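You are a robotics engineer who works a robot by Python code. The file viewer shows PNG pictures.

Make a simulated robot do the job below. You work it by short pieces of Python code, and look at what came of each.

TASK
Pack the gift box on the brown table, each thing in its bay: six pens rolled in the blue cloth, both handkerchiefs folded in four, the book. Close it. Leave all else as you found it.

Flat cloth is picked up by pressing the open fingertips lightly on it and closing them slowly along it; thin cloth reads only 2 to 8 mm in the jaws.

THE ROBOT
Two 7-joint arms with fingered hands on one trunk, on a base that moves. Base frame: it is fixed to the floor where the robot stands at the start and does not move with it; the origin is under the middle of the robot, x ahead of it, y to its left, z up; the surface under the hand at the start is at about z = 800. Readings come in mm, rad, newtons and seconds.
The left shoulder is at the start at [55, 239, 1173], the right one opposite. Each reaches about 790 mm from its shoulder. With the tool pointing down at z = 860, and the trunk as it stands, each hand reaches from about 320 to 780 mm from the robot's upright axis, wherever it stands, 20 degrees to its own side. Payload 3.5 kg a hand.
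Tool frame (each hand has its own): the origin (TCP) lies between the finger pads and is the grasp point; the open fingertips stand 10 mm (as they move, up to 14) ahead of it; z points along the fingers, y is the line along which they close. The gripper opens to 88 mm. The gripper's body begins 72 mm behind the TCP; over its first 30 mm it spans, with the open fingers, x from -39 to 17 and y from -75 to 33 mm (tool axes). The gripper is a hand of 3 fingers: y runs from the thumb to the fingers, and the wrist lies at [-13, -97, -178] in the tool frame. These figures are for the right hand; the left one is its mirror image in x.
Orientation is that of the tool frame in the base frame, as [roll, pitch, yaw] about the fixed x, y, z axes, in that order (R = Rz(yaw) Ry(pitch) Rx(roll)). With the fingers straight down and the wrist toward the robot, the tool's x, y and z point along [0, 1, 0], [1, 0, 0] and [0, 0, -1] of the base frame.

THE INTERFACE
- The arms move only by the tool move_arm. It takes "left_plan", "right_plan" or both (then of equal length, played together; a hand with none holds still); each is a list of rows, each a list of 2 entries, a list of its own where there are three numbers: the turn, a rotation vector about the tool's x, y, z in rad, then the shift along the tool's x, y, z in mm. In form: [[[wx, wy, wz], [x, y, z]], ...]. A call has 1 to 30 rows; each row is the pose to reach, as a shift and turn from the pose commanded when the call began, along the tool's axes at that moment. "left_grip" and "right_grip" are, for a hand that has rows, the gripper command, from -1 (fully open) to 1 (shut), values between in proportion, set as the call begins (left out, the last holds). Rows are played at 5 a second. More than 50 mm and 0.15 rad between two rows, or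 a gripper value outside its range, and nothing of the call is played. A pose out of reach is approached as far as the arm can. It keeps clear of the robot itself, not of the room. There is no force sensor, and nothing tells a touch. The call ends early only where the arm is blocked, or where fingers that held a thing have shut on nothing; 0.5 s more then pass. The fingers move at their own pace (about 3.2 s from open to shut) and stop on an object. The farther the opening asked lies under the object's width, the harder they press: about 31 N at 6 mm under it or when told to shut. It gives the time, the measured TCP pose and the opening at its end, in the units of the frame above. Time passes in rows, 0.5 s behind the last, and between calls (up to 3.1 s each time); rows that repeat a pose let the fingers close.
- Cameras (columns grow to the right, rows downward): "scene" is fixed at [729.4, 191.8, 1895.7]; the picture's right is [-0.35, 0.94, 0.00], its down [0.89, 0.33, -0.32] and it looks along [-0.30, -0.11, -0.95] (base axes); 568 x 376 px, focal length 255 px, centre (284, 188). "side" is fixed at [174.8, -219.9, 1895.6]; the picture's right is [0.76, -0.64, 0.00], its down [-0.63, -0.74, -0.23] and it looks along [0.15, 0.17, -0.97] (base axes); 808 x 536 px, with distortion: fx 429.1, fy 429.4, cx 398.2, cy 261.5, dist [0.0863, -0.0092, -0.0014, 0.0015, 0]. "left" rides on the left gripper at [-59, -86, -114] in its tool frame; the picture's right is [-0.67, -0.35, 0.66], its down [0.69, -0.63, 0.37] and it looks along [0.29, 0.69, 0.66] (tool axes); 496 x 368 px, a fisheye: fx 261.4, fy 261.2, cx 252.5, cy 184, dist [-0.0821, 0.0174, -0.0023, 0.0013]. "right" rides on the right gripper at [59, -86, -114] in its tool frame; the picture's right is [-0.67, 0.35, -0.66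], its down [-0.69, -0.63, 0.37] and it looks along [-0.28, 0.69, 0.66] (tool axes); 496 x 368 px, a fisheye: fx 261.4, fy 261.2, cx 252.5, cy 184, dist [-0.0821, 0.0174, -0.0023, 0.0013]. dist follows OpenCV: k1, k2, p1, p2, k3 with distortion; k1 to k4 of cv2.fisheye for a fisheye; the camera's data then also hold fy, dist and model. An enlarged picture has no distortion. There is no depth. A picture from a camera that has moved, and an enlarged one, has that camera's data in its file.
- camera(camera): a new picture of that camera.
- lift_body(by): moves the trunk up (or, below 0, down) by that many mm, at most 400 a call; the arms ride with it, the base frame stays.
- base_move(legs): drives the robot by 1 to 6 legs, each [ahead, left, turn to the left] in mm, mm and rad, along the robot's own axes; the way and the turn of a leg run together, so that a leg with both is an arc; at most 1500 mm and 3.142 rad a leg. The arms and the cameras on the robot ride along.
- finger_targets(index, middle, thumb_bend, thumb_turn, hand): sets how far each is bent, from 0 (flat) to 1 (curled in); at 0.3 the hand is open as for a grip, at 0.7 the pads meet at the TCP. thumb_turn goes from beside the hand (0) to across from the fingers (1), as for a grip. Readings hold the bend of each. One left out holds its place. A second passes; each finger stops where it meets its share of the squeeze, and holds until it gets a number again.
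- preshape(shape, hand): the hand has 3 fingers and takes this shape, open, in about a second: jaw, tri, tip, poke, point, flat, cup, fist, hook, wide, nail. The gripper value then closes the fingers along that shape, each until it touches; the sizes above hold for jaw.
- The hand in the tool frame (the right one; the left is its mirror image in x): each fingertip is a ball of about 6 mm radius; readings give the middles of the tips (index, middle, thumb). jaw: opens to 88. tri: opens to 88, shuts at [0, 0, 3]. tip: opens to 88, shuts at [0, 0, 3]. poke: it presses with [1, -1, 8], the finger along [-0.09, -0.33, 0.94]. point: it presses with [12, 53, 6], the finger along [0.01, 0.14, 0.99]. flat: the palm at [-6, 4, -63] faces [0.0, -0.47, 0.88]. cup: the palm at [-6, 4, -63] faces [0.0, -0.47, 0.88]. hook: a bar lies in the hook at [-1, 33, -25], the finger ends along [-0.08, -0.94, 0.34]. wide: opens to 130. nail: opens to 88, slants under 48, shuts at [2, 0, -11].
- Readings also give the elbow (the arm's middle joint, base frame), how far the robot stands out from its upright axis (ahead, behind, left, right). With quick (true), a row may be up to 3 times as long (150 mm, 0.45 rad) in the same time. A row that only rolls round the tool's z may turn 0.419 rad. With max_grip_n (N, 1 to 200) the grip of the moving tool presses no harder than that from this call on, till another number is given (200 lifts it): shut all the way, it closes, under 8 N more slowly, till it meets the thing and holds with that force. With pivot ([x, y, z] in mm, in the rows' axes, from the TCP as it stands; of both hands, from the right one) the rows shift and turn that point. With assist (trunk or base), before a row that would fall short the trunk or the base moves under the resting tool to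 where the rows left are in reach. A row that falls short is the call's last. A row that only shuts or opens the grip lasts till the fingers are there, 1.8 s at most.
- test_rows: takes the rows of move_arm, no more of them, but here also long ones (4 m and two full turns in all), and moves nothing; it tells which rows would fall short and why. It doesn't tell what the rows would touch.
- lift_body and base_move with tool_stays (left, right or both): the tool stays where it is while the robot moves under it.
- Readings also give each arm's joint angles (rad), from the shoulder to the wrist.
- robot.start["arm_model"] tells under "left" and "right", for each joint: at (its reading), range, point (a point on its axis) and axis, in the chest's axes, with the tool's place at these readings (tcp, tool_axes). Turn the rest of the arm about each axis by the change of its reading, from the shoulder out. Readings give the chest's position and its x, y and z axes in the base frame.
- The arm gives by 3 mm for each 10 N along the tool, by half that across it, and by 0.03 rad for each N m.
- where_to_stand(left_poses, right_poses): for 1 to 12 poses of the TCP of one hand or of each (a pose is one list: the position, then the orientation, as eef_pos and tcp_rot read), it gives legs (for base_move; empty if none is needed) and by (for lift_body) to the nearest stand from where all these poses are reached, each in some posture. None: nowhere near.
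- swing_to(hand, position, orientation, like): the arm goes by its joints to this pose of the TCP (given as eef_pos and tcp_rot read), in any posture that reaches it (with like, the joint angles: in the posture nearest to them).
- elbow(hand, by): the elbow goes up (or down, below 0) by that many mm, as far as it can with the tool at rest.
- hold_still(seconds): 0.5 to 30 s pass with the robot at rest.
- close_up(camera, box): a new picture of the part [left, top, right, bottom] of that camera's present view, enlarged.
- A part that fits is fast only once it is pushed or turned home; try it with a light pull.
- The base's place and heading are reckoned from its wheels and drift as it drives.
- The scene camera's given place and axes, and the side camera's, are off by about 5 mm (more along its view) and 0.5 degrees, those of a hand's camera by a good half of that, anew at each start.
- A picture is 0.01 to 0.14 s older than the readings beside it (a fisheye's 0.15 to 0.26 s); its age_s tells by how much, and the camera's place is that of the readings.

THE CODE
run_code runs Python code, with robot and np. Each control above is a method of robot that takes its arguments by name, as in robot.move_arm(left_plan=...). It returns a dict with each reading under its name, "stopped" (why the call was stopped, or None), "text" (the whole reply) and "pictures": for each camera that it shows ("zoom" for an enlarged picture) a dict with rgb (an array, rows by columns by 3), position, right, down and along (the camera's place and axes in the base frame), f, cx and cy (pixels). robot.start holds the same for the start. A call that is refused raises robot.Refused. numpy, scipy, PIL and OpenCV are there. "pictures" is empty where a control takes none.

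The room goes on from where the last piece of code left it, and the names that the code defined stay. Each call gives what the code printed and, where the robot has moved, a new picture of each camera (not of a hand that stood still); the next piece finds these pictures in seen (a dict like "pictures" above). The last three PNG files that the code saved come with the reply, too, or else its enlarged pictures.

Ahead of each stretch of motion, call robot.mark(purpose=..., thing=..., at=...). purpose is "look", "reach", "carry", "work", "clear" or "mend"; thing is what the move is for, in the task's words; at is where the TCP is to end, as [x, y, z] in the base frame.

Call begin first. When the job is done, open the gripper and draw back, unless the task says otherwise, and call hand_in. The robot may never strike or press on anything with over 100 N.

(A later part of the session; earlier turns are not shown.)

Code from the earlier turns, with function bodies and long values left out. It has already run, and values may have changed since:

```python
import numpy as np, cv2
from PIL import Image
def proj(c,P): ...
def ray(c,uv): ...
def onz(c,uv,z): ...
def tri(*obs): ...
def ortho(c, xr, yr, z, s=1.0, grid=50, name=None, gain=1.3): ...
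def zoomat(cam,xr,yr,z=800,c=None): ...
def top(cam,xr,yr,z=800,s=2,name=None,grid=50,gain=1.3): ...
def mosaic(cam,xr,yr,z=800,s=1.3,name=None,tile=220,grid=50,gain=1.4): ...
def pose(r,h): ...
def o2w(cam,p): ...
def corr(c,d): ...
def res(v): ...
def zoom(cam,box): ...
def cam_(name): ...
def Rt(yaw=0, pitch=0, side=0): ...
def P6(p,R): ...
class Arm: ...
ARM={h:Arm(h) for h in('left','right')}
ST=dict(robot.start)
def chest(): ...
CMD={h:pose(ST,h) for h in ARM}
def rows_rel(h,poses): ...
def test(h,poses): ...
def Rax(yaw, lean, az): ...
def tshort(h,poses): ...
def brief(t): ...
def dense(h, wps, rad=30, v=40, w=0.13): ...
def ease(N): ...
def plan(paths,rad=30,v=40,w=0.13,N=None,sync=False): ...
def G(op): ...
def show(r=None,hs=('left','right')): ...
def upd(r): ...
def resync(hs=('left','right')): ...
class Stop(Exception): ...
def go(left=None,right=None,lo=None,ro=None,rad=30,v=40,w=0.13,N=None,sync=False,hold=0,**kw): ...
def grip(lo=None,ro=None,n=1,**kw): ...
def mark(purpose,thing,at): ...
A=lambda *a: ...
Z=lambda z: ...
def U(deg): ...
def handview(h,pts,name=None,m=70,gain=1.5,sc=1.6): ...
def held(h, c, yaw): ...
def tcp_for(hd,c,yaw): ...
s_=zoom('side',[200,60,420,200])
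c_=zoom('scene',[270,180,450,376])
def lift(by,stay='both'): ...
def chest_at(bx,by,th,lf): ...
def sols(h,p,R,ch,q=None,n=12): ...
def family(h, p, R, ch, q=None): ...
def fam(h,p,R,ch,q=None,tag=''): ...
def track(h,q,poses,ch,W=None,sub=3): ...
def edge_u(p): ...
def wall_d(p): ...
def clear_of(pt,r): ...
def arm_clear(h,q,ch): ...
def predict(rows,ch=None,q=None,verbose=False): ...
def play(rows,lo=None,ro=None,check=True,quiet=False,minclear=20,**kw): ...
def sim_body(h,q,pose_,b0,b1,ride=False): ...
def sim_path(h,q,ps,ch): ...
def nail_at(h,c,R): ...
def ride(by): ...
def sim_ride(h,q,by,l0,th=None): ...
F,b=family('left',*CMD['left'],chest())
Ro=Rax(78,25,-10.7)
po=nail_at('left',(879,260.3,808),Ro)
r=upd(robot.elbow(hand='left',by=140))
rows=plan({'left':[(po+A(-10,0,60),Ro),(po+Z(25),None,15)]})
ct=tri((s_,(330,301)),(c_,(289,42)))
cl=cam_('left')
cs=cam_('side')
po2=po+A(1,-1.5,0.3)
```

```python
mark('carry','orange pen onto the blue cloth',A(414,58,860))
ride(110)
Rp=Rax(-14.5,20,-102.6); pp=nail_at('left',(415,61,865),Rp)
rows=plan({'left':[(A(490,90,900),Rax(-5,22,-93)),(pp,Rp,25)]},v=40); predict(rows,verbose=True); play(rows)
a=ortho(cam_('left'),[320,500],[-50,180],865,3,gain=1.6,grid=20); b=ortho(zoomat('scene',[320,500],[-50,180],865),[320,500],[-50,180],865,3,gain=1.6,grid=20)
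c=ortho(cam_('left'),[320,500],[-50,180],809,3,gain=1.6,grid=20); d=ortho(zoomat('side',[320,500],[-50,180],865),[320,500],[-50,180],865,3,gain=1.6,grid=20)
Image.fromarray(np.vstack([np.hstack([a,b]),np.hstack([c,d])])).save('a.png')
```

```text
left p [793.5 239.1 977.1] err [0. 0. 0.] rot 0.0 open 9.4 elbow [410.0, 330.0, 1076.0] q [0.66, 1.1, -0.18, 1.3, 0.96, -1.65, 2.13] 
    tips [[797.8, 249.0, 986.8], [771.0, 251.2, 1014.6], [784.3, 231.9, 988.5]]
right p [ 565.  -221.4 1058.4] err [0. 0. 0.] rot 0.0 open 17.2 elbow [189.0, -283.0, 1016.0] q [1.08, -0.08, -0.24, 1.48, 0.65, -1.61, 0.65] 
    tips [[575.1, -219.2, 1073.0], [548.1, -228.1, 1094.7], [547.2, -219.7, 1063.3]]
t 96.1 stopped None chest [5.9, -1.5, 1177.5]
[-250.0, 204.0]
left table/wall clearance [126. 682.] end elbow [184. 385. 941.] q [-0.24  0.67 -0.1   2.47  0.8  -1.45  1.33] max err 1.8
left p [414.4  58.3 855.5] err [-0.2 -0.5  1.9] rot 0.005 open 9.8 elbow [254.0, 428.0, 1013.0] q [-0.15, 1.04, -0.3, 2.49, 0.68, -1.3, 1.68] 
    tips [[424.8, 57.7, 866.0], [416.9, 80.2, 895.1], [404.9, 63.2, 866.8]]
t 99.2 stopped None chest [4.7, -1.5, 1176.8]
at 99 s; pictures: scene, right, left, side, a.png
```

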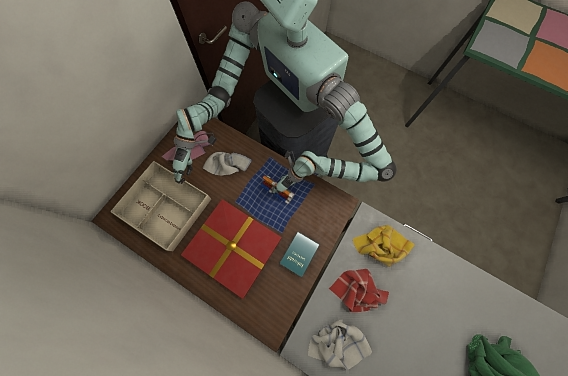

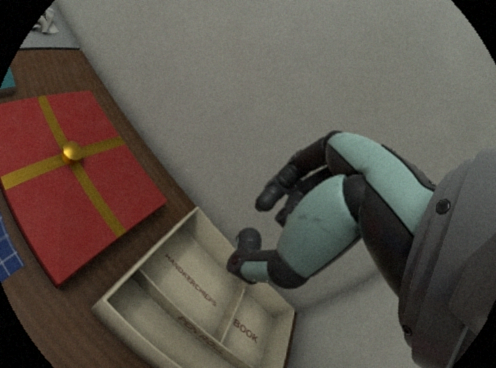

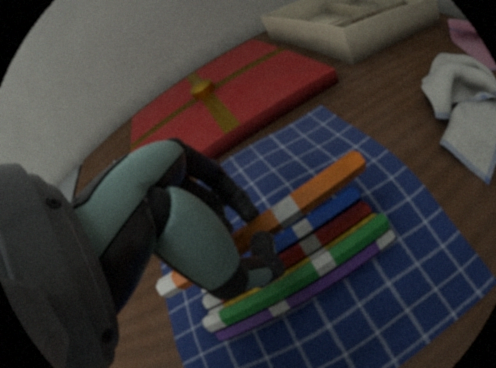

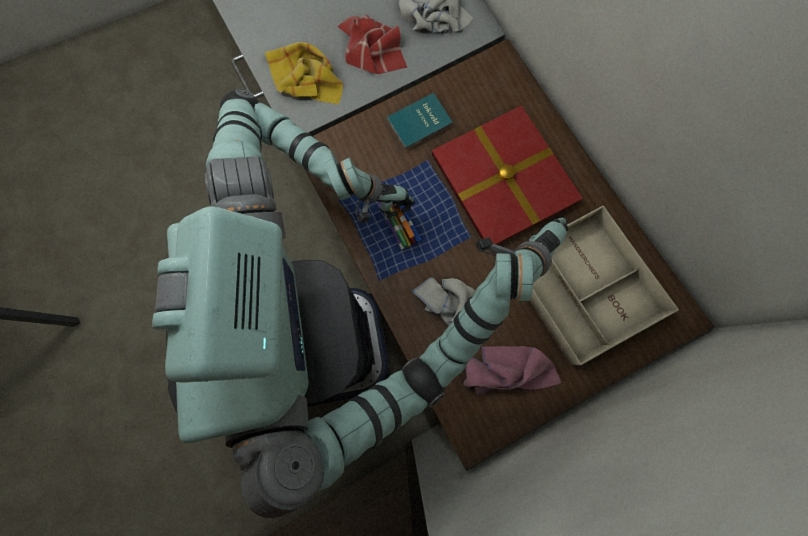

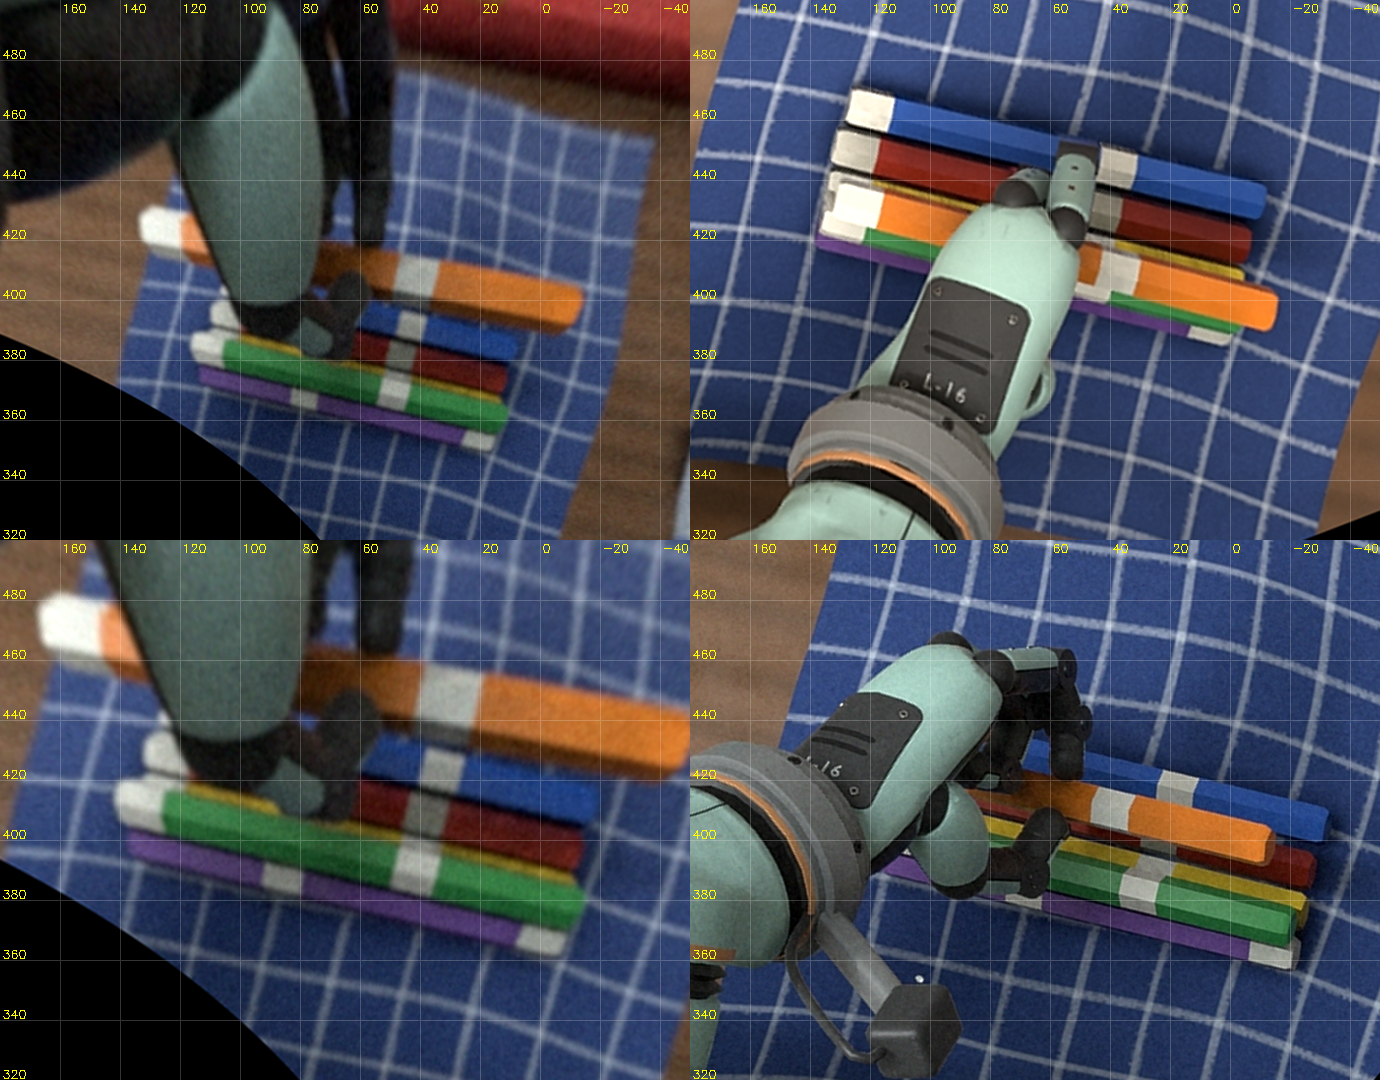

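```python
Rp=Rax(-14,18,-102.6); pp=nail_at('left',(412,61.5,830),Rp)
mark('carry','orange pen onto the pens',pp)
go(left=[(pp+Z(12),Rp,15),(pp,None,7)])
grip(lo=18,quiet=True)
mark('clear','orange pen',A(440,150,900))
go(left=[(pp+A(3,0,35),None,15),(A(440,150,900),Rt(-25))])
top('side',[300,520],[-100,200],815,3,'a.png')
```

```text
left p [411.2  59.2 820.8] err [-0.4 -0.5  2.3] rot 0.004 open 9.8 elbow [239.0, 420.0, 995.0] q [-0.17, 0.97, -0.37, 2.41, 0.56, -1.26, 1.64] 
    tips [[421.5, 58.5, 831.3], [413.4, 80.1, 861.0], [401.6, 63.7, 832.2]]
t 100.5 stopped None chest [4.7, -1.5, 1176.8]
Traceback (most recent call last):
  File "code38", line 7, in <module>
    go(left=[(pp+A(3,0,35),None,15),(A(440,150,900),Rt(-25))])
    ~~^^^^^^^^^^^^^^^^^^^^^^^^^^^^^^^^^^^^^^^^^^^^^^^^^^^^^^^^
  File "code10", line 72, in go
    return play(rows,lo,ro,**kw)
  File "code27", line 23, in play
    return _play0(rows,lo,ro,check,quiet,**kw)
  File "code10", line 56, in play
    if 'fall short' in t: raise Stop(t)
                          ^^^^^^^^^^^^^
Stop: left hand would fall short: row 5, 6, 7 (row 5: joint 4 at its end (1 is at the shoulder); short by 34.0 mm and 0.122 rad; another posture of the arm reaches the last pose; with assist the robot looks for a place from which the rows are in reach)
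left fingertips at the last pose, as now bent (base frame): [[452.0, 142.0, 912.0], [440.0, 157.0, 943.0], [424.0, 155.0, 913.0]]
at 102 s; pictures: scene, left, side
```

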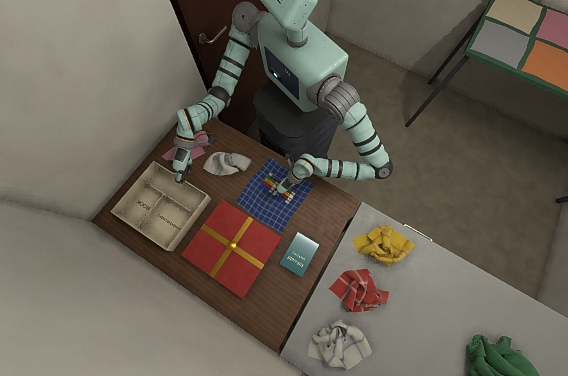

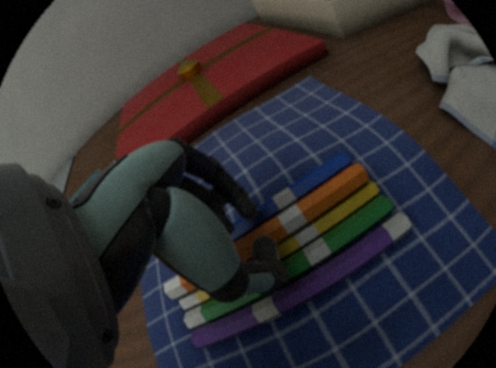

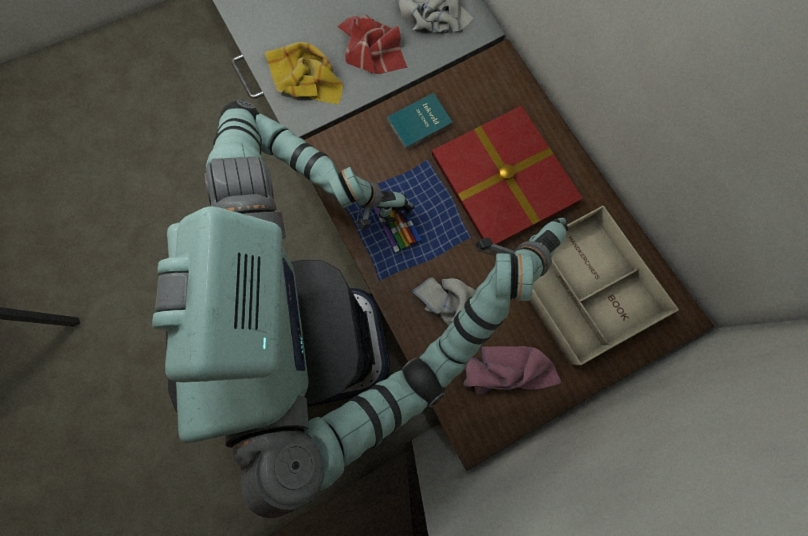

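```python
mark('clear','orange pen',A(470,70,880))
go(left=[(pp+A(5,0,30),None,15),(A(470,70,880),Rt(-14))])
r=upd(robot.base_move(legs=[[0,0,0.50]],tool_stays='both')); resync(); show(r); print(r['robot x, y, heading'])
top('scene',[280,600],[-130,230],808,2.5,'b.png')
ortho(cam_('left'),[280,600],[-130,230],808,2.5,name='a.png',gain=1.6);
```

```text
left p [469.4  70.  882.4] err [-0.6  0.   2.4] rot 0.003 open 17.9 elbow [326.0, 384.0, 1015.0] q [0.19, 1.05, -0.38, 2.43, 1.01, -1.87, 1.77] 
    tips [[483.3, 64.3, 892.2], [468.4, 77.4, 922.4], [453.1, 72.4, 893.5]]
t 103.5 stopped None chest [4.8, -1.6, 1176.8]
left p [470.1  64.8 881.9] err [0. 0. 0.] rot 0.0 open 17.9 elbow [259.0, 349.0, 974.9] q [0.75, 0.55, -0.77, 2.01, 0.98, -1.84, 1.46] 
    tips [[484.0, 59.0, 891.7], [469.1, 72.4, 921.9], [453.8, 67.3, 893.0]]
right p [ 561.3 -226.6 1061.3] err [0. 0. 0.] rot 0.0 open 17.2 elbow [256.0, -260.0, 951.0] q [0.76, 0.14, 0.16, 2.05, 0.77, -2.08, 0.77] 
    tips [[571.4, -224.5, 1075.9], [544.2, -233.2, 1097.5], [543.5, -224.7, 1066.1]]
t 108.0 stopped None chest [5.2, 0.1, 1177.2]
[1.6, -1.4, -0.01]
at 108 s; pictures: scene, right, left, side, b.png, a.png
```

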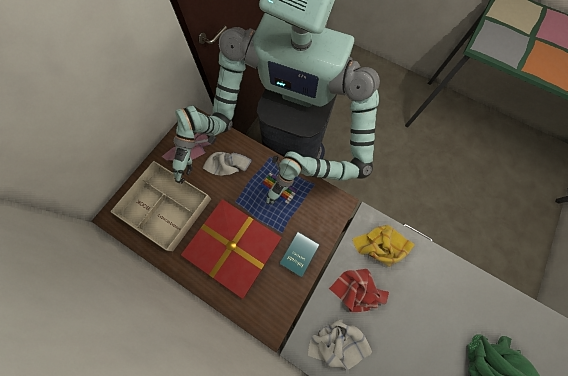

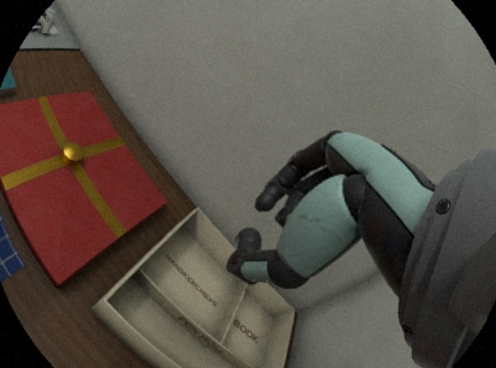

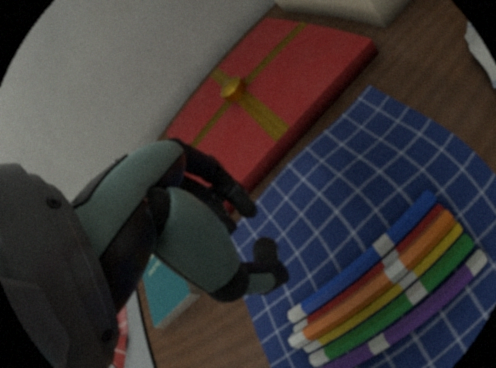

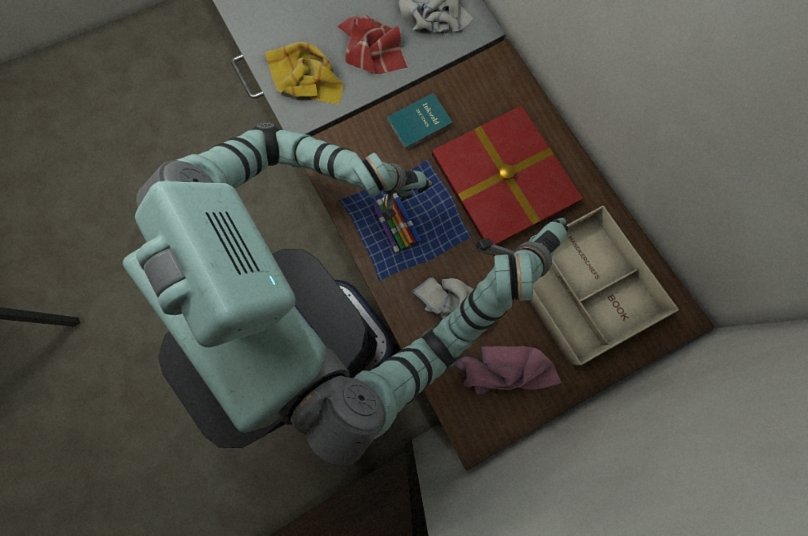

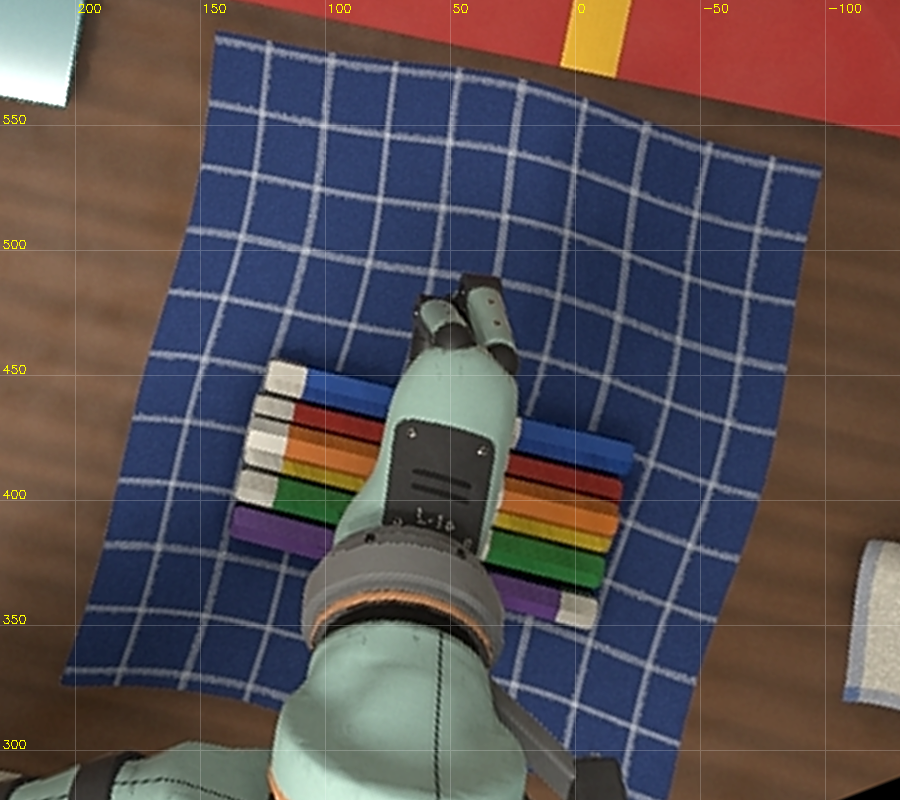

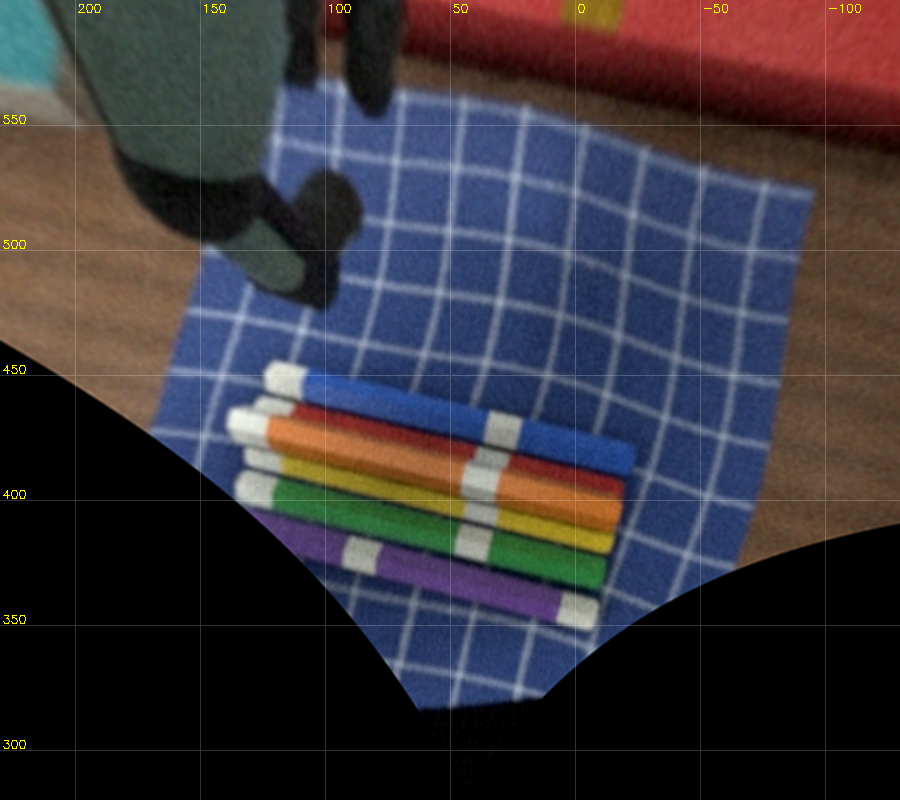

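```python
mark('reach','near hem of the blue cloth',A(340,170,835))
upd(robot.preshape(shape='jaw',hand='left')); upd(robot.preshape(shape='jaw',hand='right'))
eL=A(325,174,0); eR=A(283,-11,0)   # points on the near hem
yL,yR=-14,-10
pL=eL+U(yL)*22; pR=eR+U(yR)*22
rows=plan({'left':[(pL+Z(875),Rt(yL)),(pL+Z(830),None,15)],'right':[(pR+Z(890),Rt(yR)),(pR+Z(830),None,20)]},N=13); predict(rows,verbose=True); play(rows,lo=24,ro=24,max_grip_n=15)
a=ortho(cam_('left'),[270,430],[90,240],802,4,gain=1.6,grid=20); b=ortho(cam_('right'),[240,400],[-80,70],802,4,gain=1.6,grid=20)
Image.fromarray(np.hstack([a,b])).save('a.png')
```

```text
left table/wall clearance [130. 642.] end elbow [ 69. 403. 917.] q [ 0.07  0.62 -0.48  2.4   0.73 -1.73  1.11] max err 0.6
right table/wall clearance [ 55. 255.] end elbow [  33. -195.  872.] q [ 0.03 -0.08 -0.89  2.16  0.08 -2.16  1.52] max err 0.3
left p [346.3 169.1 829.5] err [-0.   0.4 -0.5] rot 0.006 open 24.2 elbow [123.0, 459.0, 976.0] q [0.27, 0.91, -0.74, 2.41, 0.72, -1.61, 1.4] 
    tips [[362.2, 160.2, 826.9], [366.1, 172.8, 826.4], [327.1, 173.9, 827.5]]
right p [304.5 -15.2 829.7] err [-0.2 -0.4 -0.3] rot 0.008 open 24.6 elbow [116.0, -250.0, 877.0] q [0.3, 0.13, -1.03, 2.17, 0.56, -2.5, 2.08] 
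    tips [[323.7, -13.9, 826.9], [320.3, -27.2, 826.8], [285.9, -11.6, 827.2]]
t 113.2 stopped None chest [4.4, 0.5, 1177.3]
at 113 s; pictures: scene, right, left, side, a.png
```

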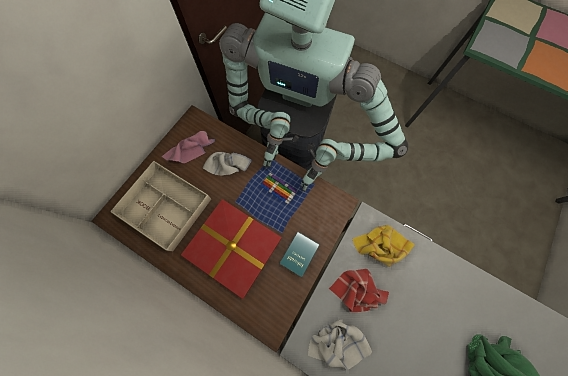

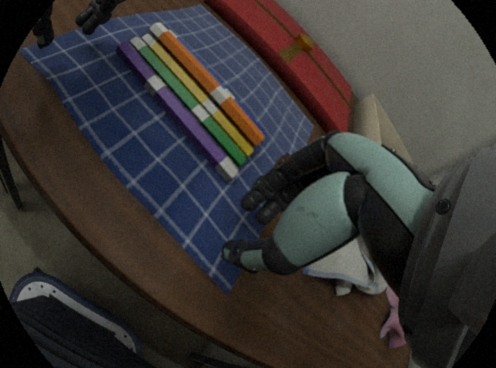

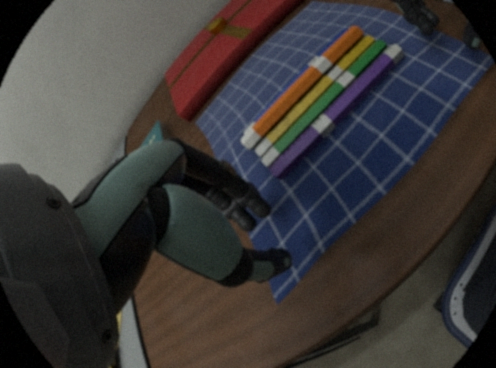

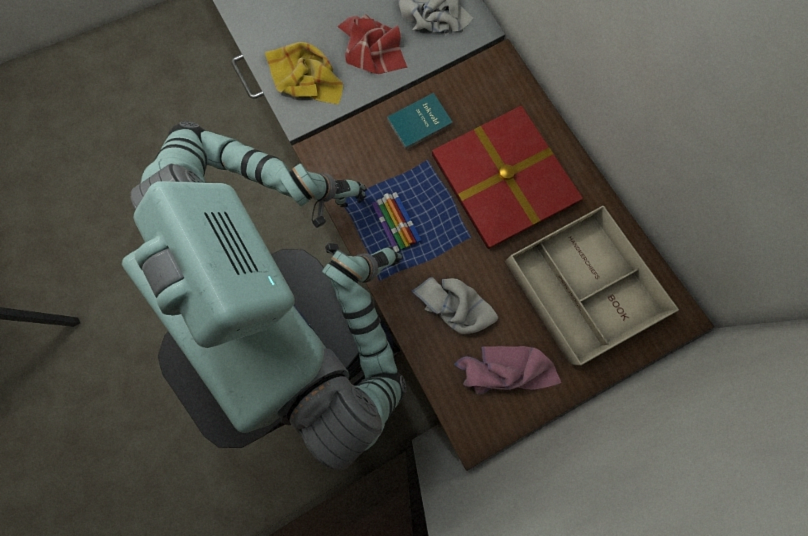

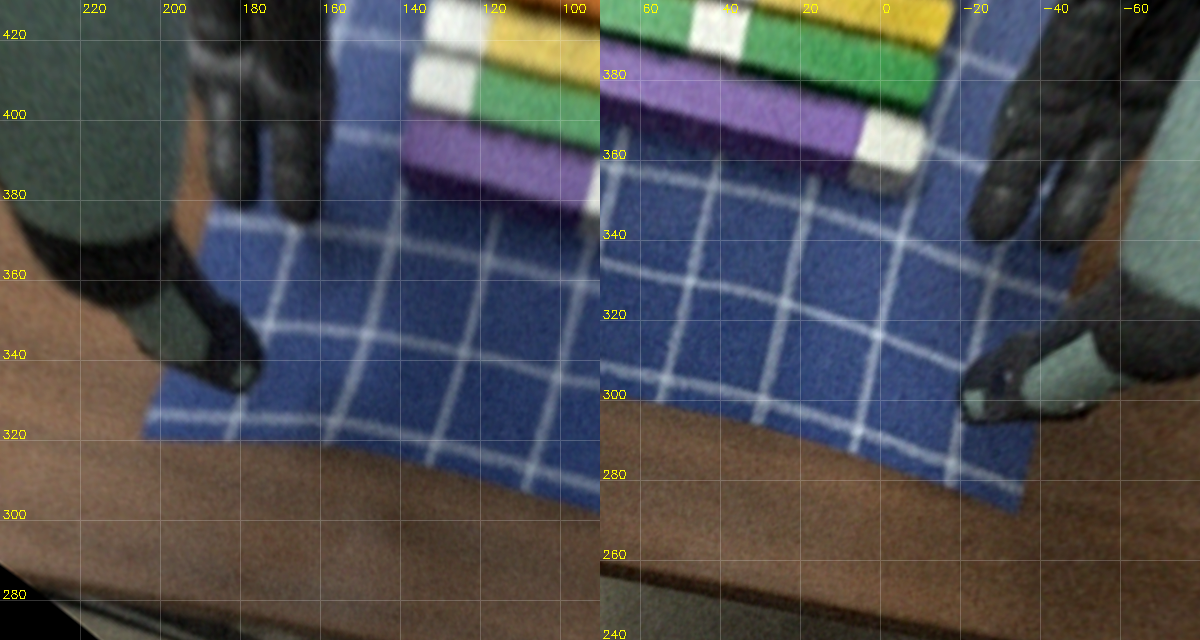

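```python
pL=pL-U(yL)*2; pR=pR-U(yR)*2
go(left=[(pL+Z(809.5),None,7)],right=[(pR+Z(809.5),None,7)])
go(left=[(pL+U(yL)*10+Z(809.5),None)],right=[(pR+U(yR)*10+Z(809.5),None)],lo=0,ro=0,N=7,hold=2,max_grip_n=7)
mark('work','blue cloth: hem over the pens',pL+U(yL)*18+Z(835))
try: go(left=[(pL+U(yL)*18+Z(832),None,7)],right=[(pR+U(yR)*18+Z(832),None,7)],max_grip_n=15)
except Stop as e: print(e)
handview('left',[CMD['left'][0]],'a.png',m=260,gain=1.8); handview('right',[CMD['right'][0]],'b.png',m=260,gain=1.8)
top('scene',[250,520],[-100,250],810,2.5,'c.png')
```

```text
left p [343.9 169.3 810.2] err [-0.5  0.1  0.7] rot 0.006 open 24.2 elbow [115.0, 458.0, 972.0] q [0.24, 0.9, -0.77, 2.37, 0.65, -1.54, 1.38] 
    tips [[359.8, 160.4, 807.6], [363.7, 173.0, 807.1], [326.3, 173.3, 807.5]]
right p [302.1 -14.5 810.2] err [-0.6 -0.   0.7] rot 0.004 open 24.6 elbow [124.0, -265.0, 880.0] q [0.33, 0.18, -1.08, 2.13, 0.55, -2.42, 2.13] 
    tips [[321.3, -13.2, 807.4], [317.9, -26.5, 807.2], [283.4, -10.8, 807.7]]
t 114.2 stopped None chest [4.1, 0.5, 1177.5]
left p [353.  166.8 811.2] err [-1.1  0.1  1.7] rot 0.007 open 0.0 elbow [123.0, 454.0, 970.0] q [0.27, 0.88, -0.76, 2.34, 0.66, -1.54, 1.37] 
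    tips [[350.1, 160.8, 808.0], [355.0, 175.0, 807.6], [349.2, 167.9, 807.3]]
right p [311.5 -15.4 811.2] err [-1.   0.8  1.7] rot 0.004 open 0.0 elbow [130.0, -265.0, 882.0] q [0.35, 0.18, -1.06, 2.12, 0.56, -2.4, 2.11] 
    tips [[313.0, -11.5, 807.4], [309.9, -26.1, 807.0], [304.1, -15.0, 807.0]]
t 117.7 stopped None chest [3.7, 0.5, 1177.4]
left p [361.5 165.8 831.7] err [-0.4  1.  -0.3] rot 0.006 open 0.0 elbow [135.0, 453.0, 974.0] q [0.31, 0.88, -0.73, 2.37, 0.76, -1.61, 1.39] 
    tips [[360.8, 160.7, 828.3], [363.4, 173.2, 826.9], [360.2, 166.7, 828.4]]
right p [320.2 -17.4 832.3] err [-0.2  0.2  0.3] rot 0.004 open 0.0 elbow [128.0, -252.0, 881.0] q [0.34, 0.14, -0.99, 2.15, 0.59, -2.48, 2.06] 
    tips [[322.0, -11.9, 829.6], [319.2, -25.6, 828.8], [311.8, -15.9, 828.1]]
t 119.8 stopped None chest [4.4, 0.5, 1177.4]
at 120 s; pictures: scene, right, left, side, a.png, b.png, c.png
```

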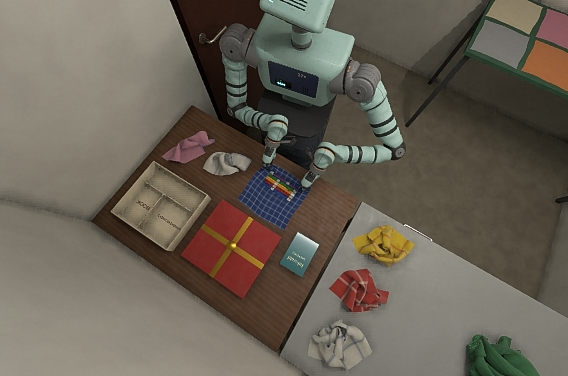

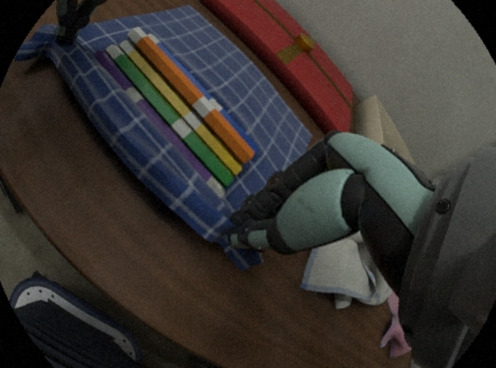

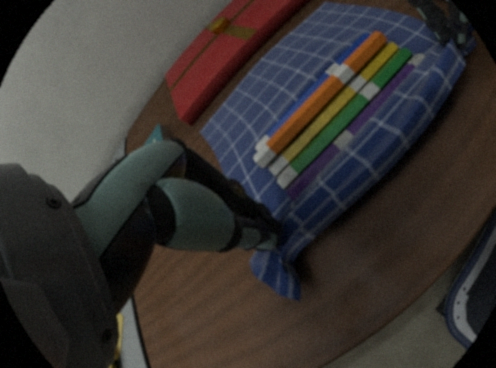

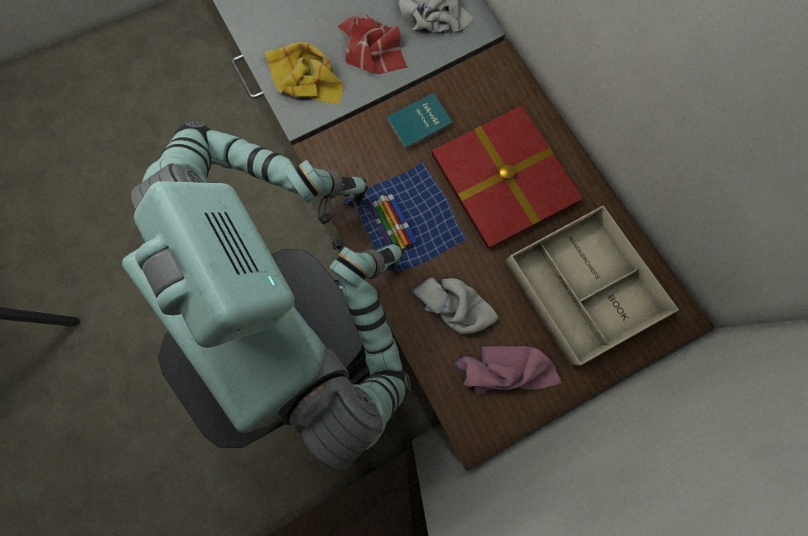

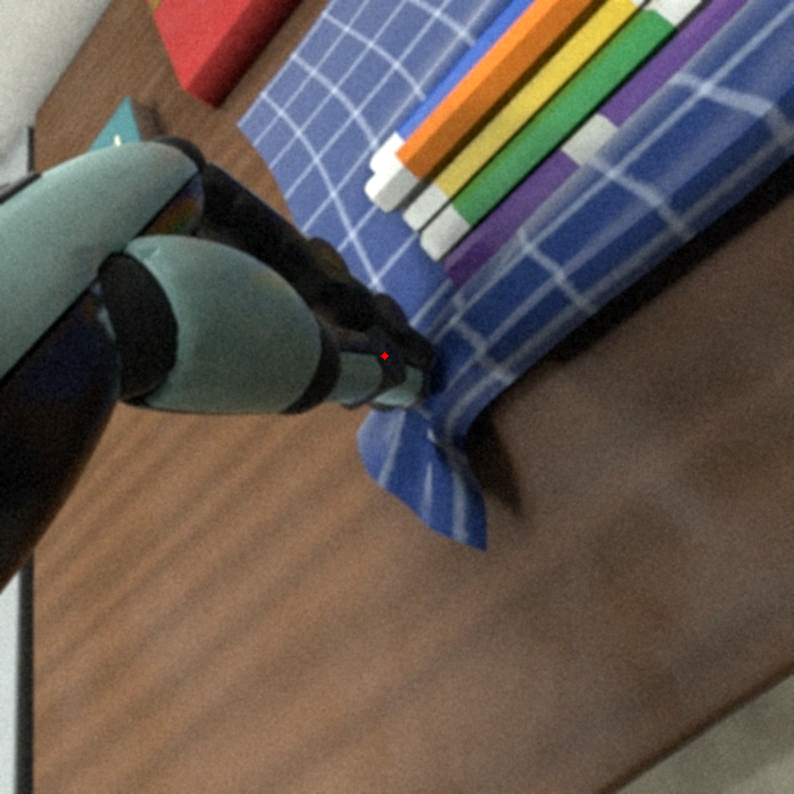

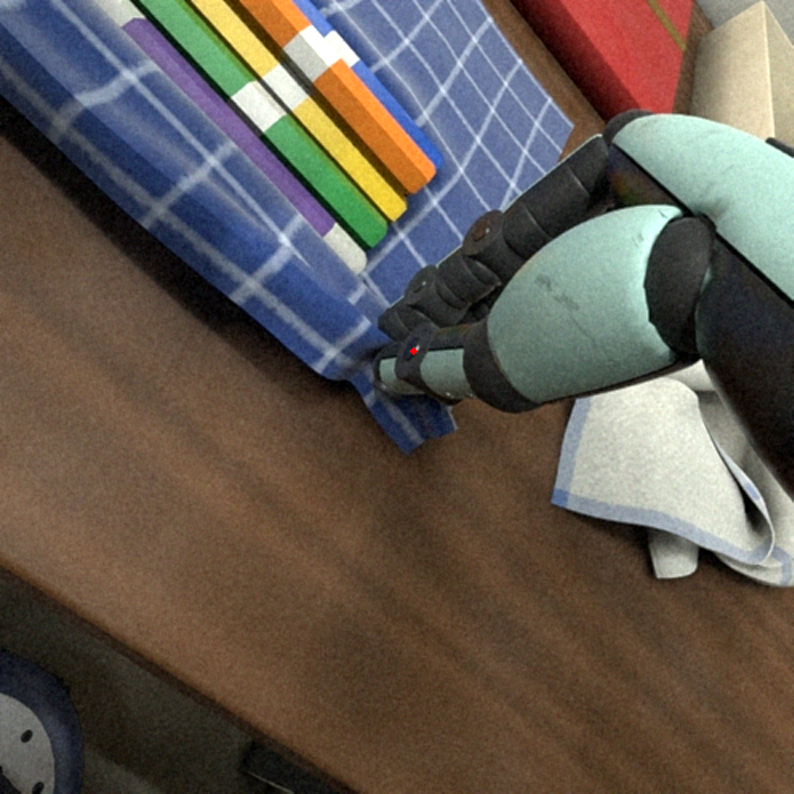

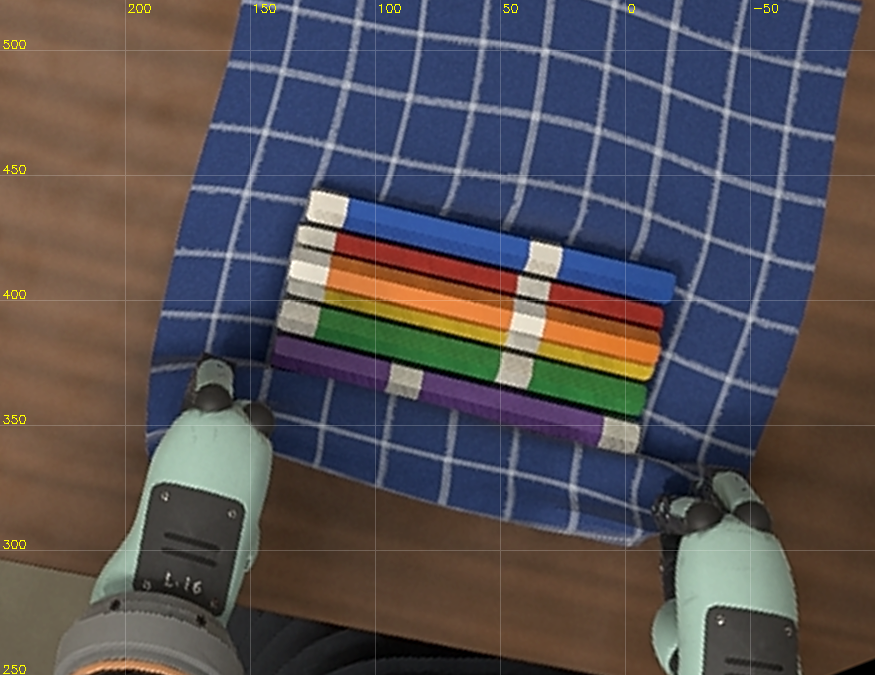

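```python
O_=A(362,66,0); u_=U(-13); v_=U(77)
def uvz(u,v,z): return O_+u*u_+v*v_+Z(z)
for h in('left','right'): d=CMD[h][0]-O_; print(h,d@u_,d@v_)
vL,vR=96,-91
mark('work','blue cloth: hem over the pens',uvz(62,vL,842))
go(left=[(uvz(-5,vL,849),Rt(-13,0)),(uvz(30,vL,849),Rt(-13,-8)),(uvz(62,vL,842),Rt(-13,-15))],right=[(uvz(-5,vR,849),Rt(-13,0)),(uvz(30,vR,849),Rt(-13,-8)),(uvz(62,vR,842),Rt(-13,-15))],v=9,sync=True)
handview('left',[uvz(50,40,815)],'a.png',m=300,gain=1.8); handview('right',[uvz(50,-40,815)],'b.png',m=300,gain=1.8)
top('scene',[300,600],[-130,230],815,2.5,'c.png')
```

```text
left -22.352193850248245 96.24558654146564
right -21.70608161288216 -90.80886194439657
left p [443.5 146.5 841.1] err [-0.5  0.9 -0.9] rot 0.004 open 0.0 elbow [234.0, 401.0, 988.0] q [0.67, 0.73, -0.71, 1.97, 1.25, -1.85, 1.36] 
    tips [[442.1, 141.6, 837.7], [444.0, 154.2, 836.4], [441.4, 147.6, 838.3]]
right p [401.8 -36.6 842.3] err [-0.1  0.   0.3] rot 0.003 open 0.0 elbow [174.0, -216.0, 898.0] q [0.48, 0.01, -0.57, 1.91, 0.92, -2.54, 1.89] 
    tips [[403.2, -31.1, 839.5], [399.6, -44.5, 838.8], [392.7, -34.5, 840.4]]
t 123.0 stopped None chest [5.0, 0.3, 1177.5]
at 124 s; pictures: scene, right, left, side, a.png, b.png, c.png
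```

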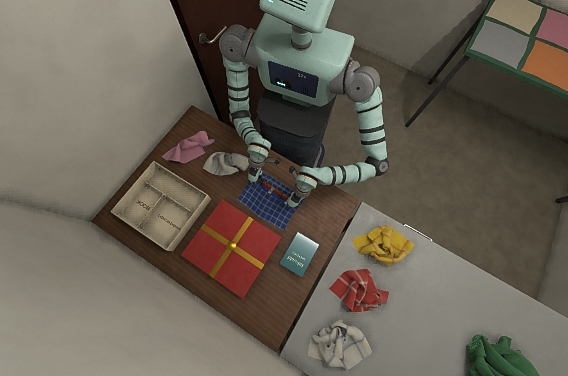

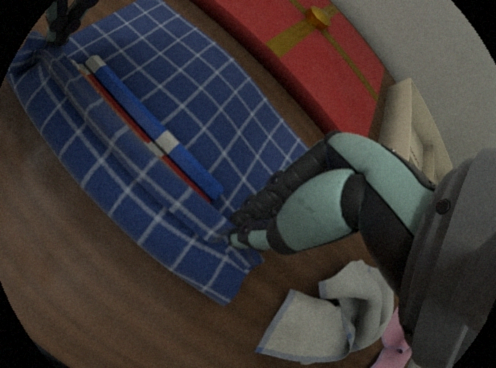

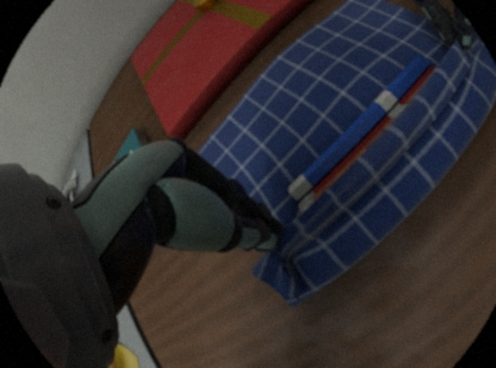

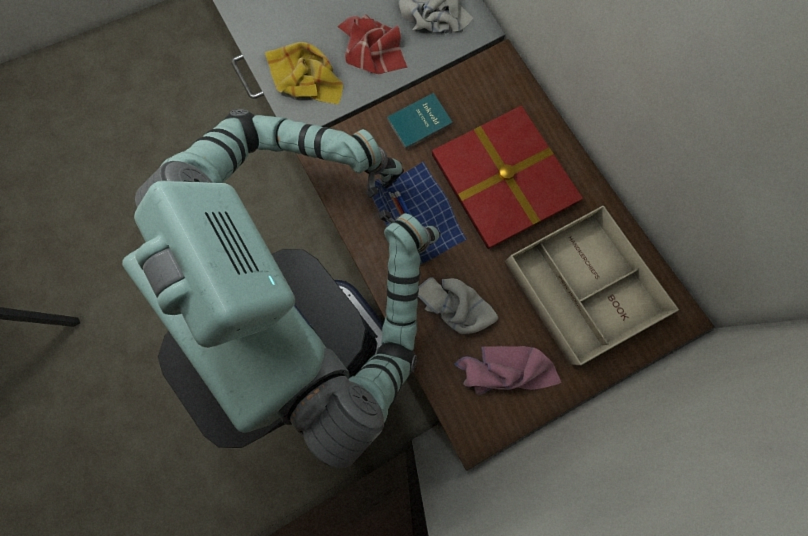

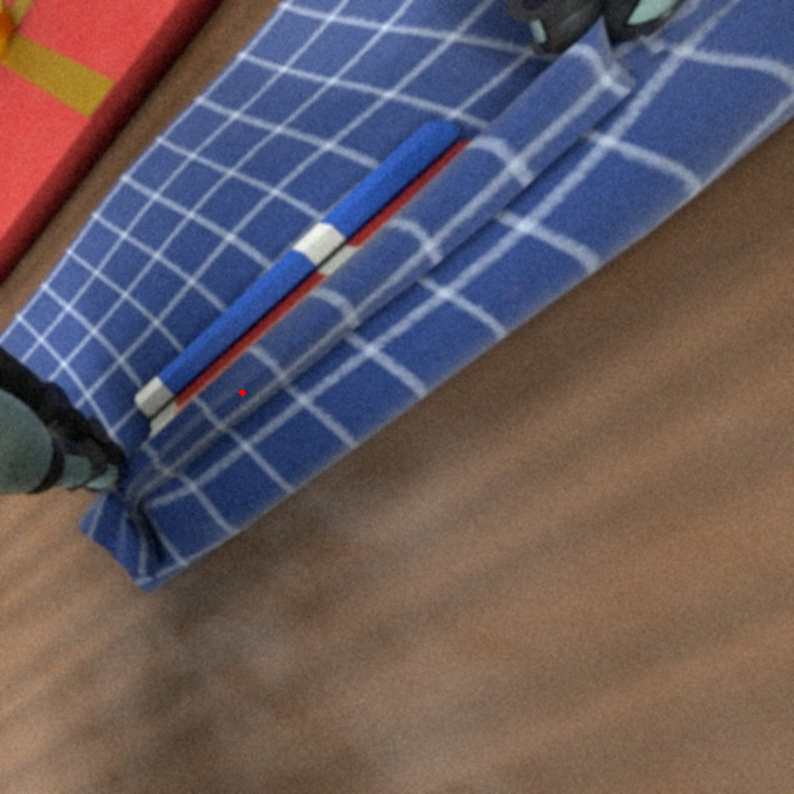

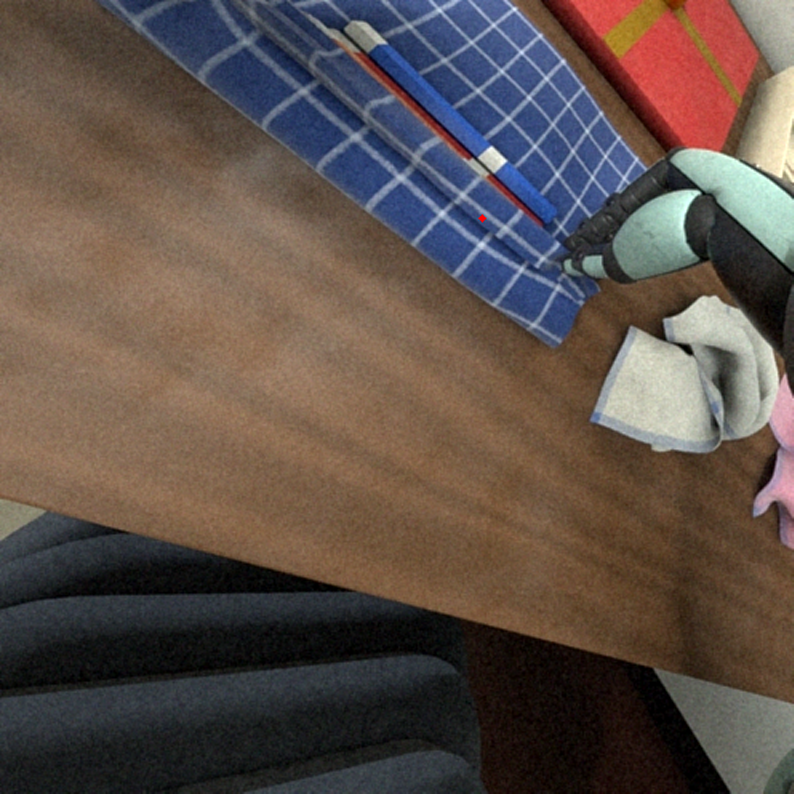

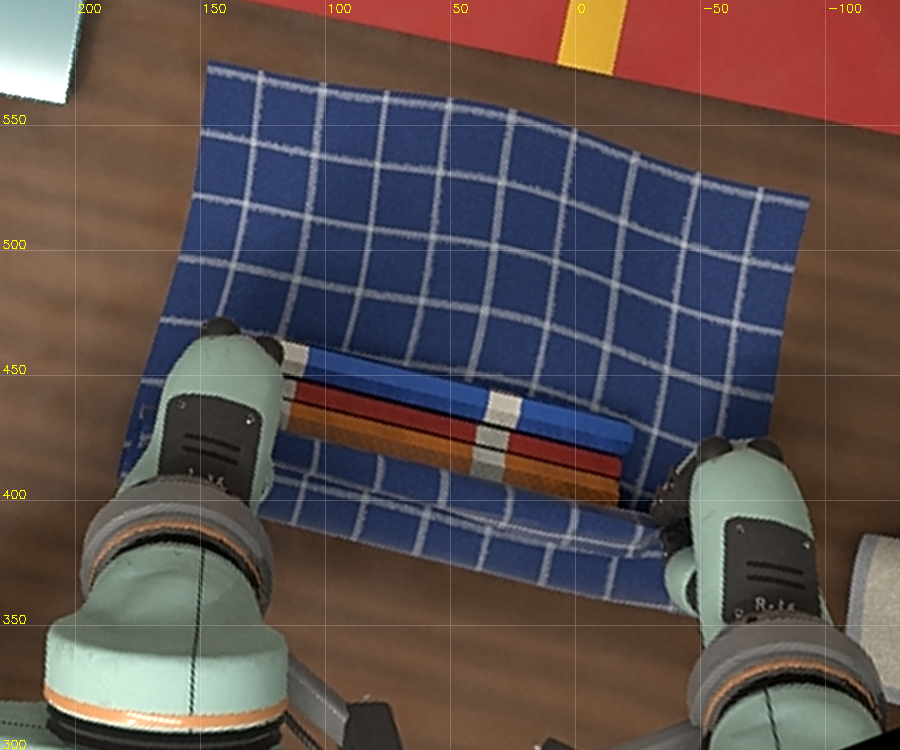

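```python
vL,vR=98,-93
mark('work','blue cloth: hem down in front of the pens',uvz(132,vL,814))
go(left=[(uvz(115,vL,836),Rt(-13,-18)),(uvz(132,vL,826),Rt(-13,-20)),(uvz(132,vL,815),None)],right=[(uvz(115,vR,836),Rt(-13,-18)),(uvz(132,vR,826),Rt(-13,-20)),(uvz(132,vR,815),None)],v=9,sync=True,rad=12)
handview('left',[uvz(100,40,815)],'a.png',m=300,gain=1.8); 
top('scene',[300,600],[-130,230],815,2.5,'c.png')
```

```text
left p [512.6 131.7 813.7] err [-0.1 -0.1 -1.3] rot 0.008 open 0.0 elbow [276.0, 349.0, 994.0] q [0.83, 0.57, -0.73, 1.55, 1.26, -1.74, 1.15] 
    tips [[510.9, 126.9, 810.3], [512.8, 139.5, 809.2], [510.3, 132.9, 811.1]]
right p [470.3 -54.5 815.6] err [ 0.6 -0.2  0.6] rot 0.005 open 0.0 elbow [247.0, -264.0, 943.0] q [0.74, 0.22, -0.63, 1.6, 1.08, -2.2, 1.81] 
    tips [[471.4, -48.9, 812.8], [467.8, -62.3, 812.2], [461.1, -52.4, 814.5]]
t 126.3 stopped None chest [5.3, 0.2, 1177.3]
at 126 s; pictures: scene, right, left, side, a.png, c.png
```

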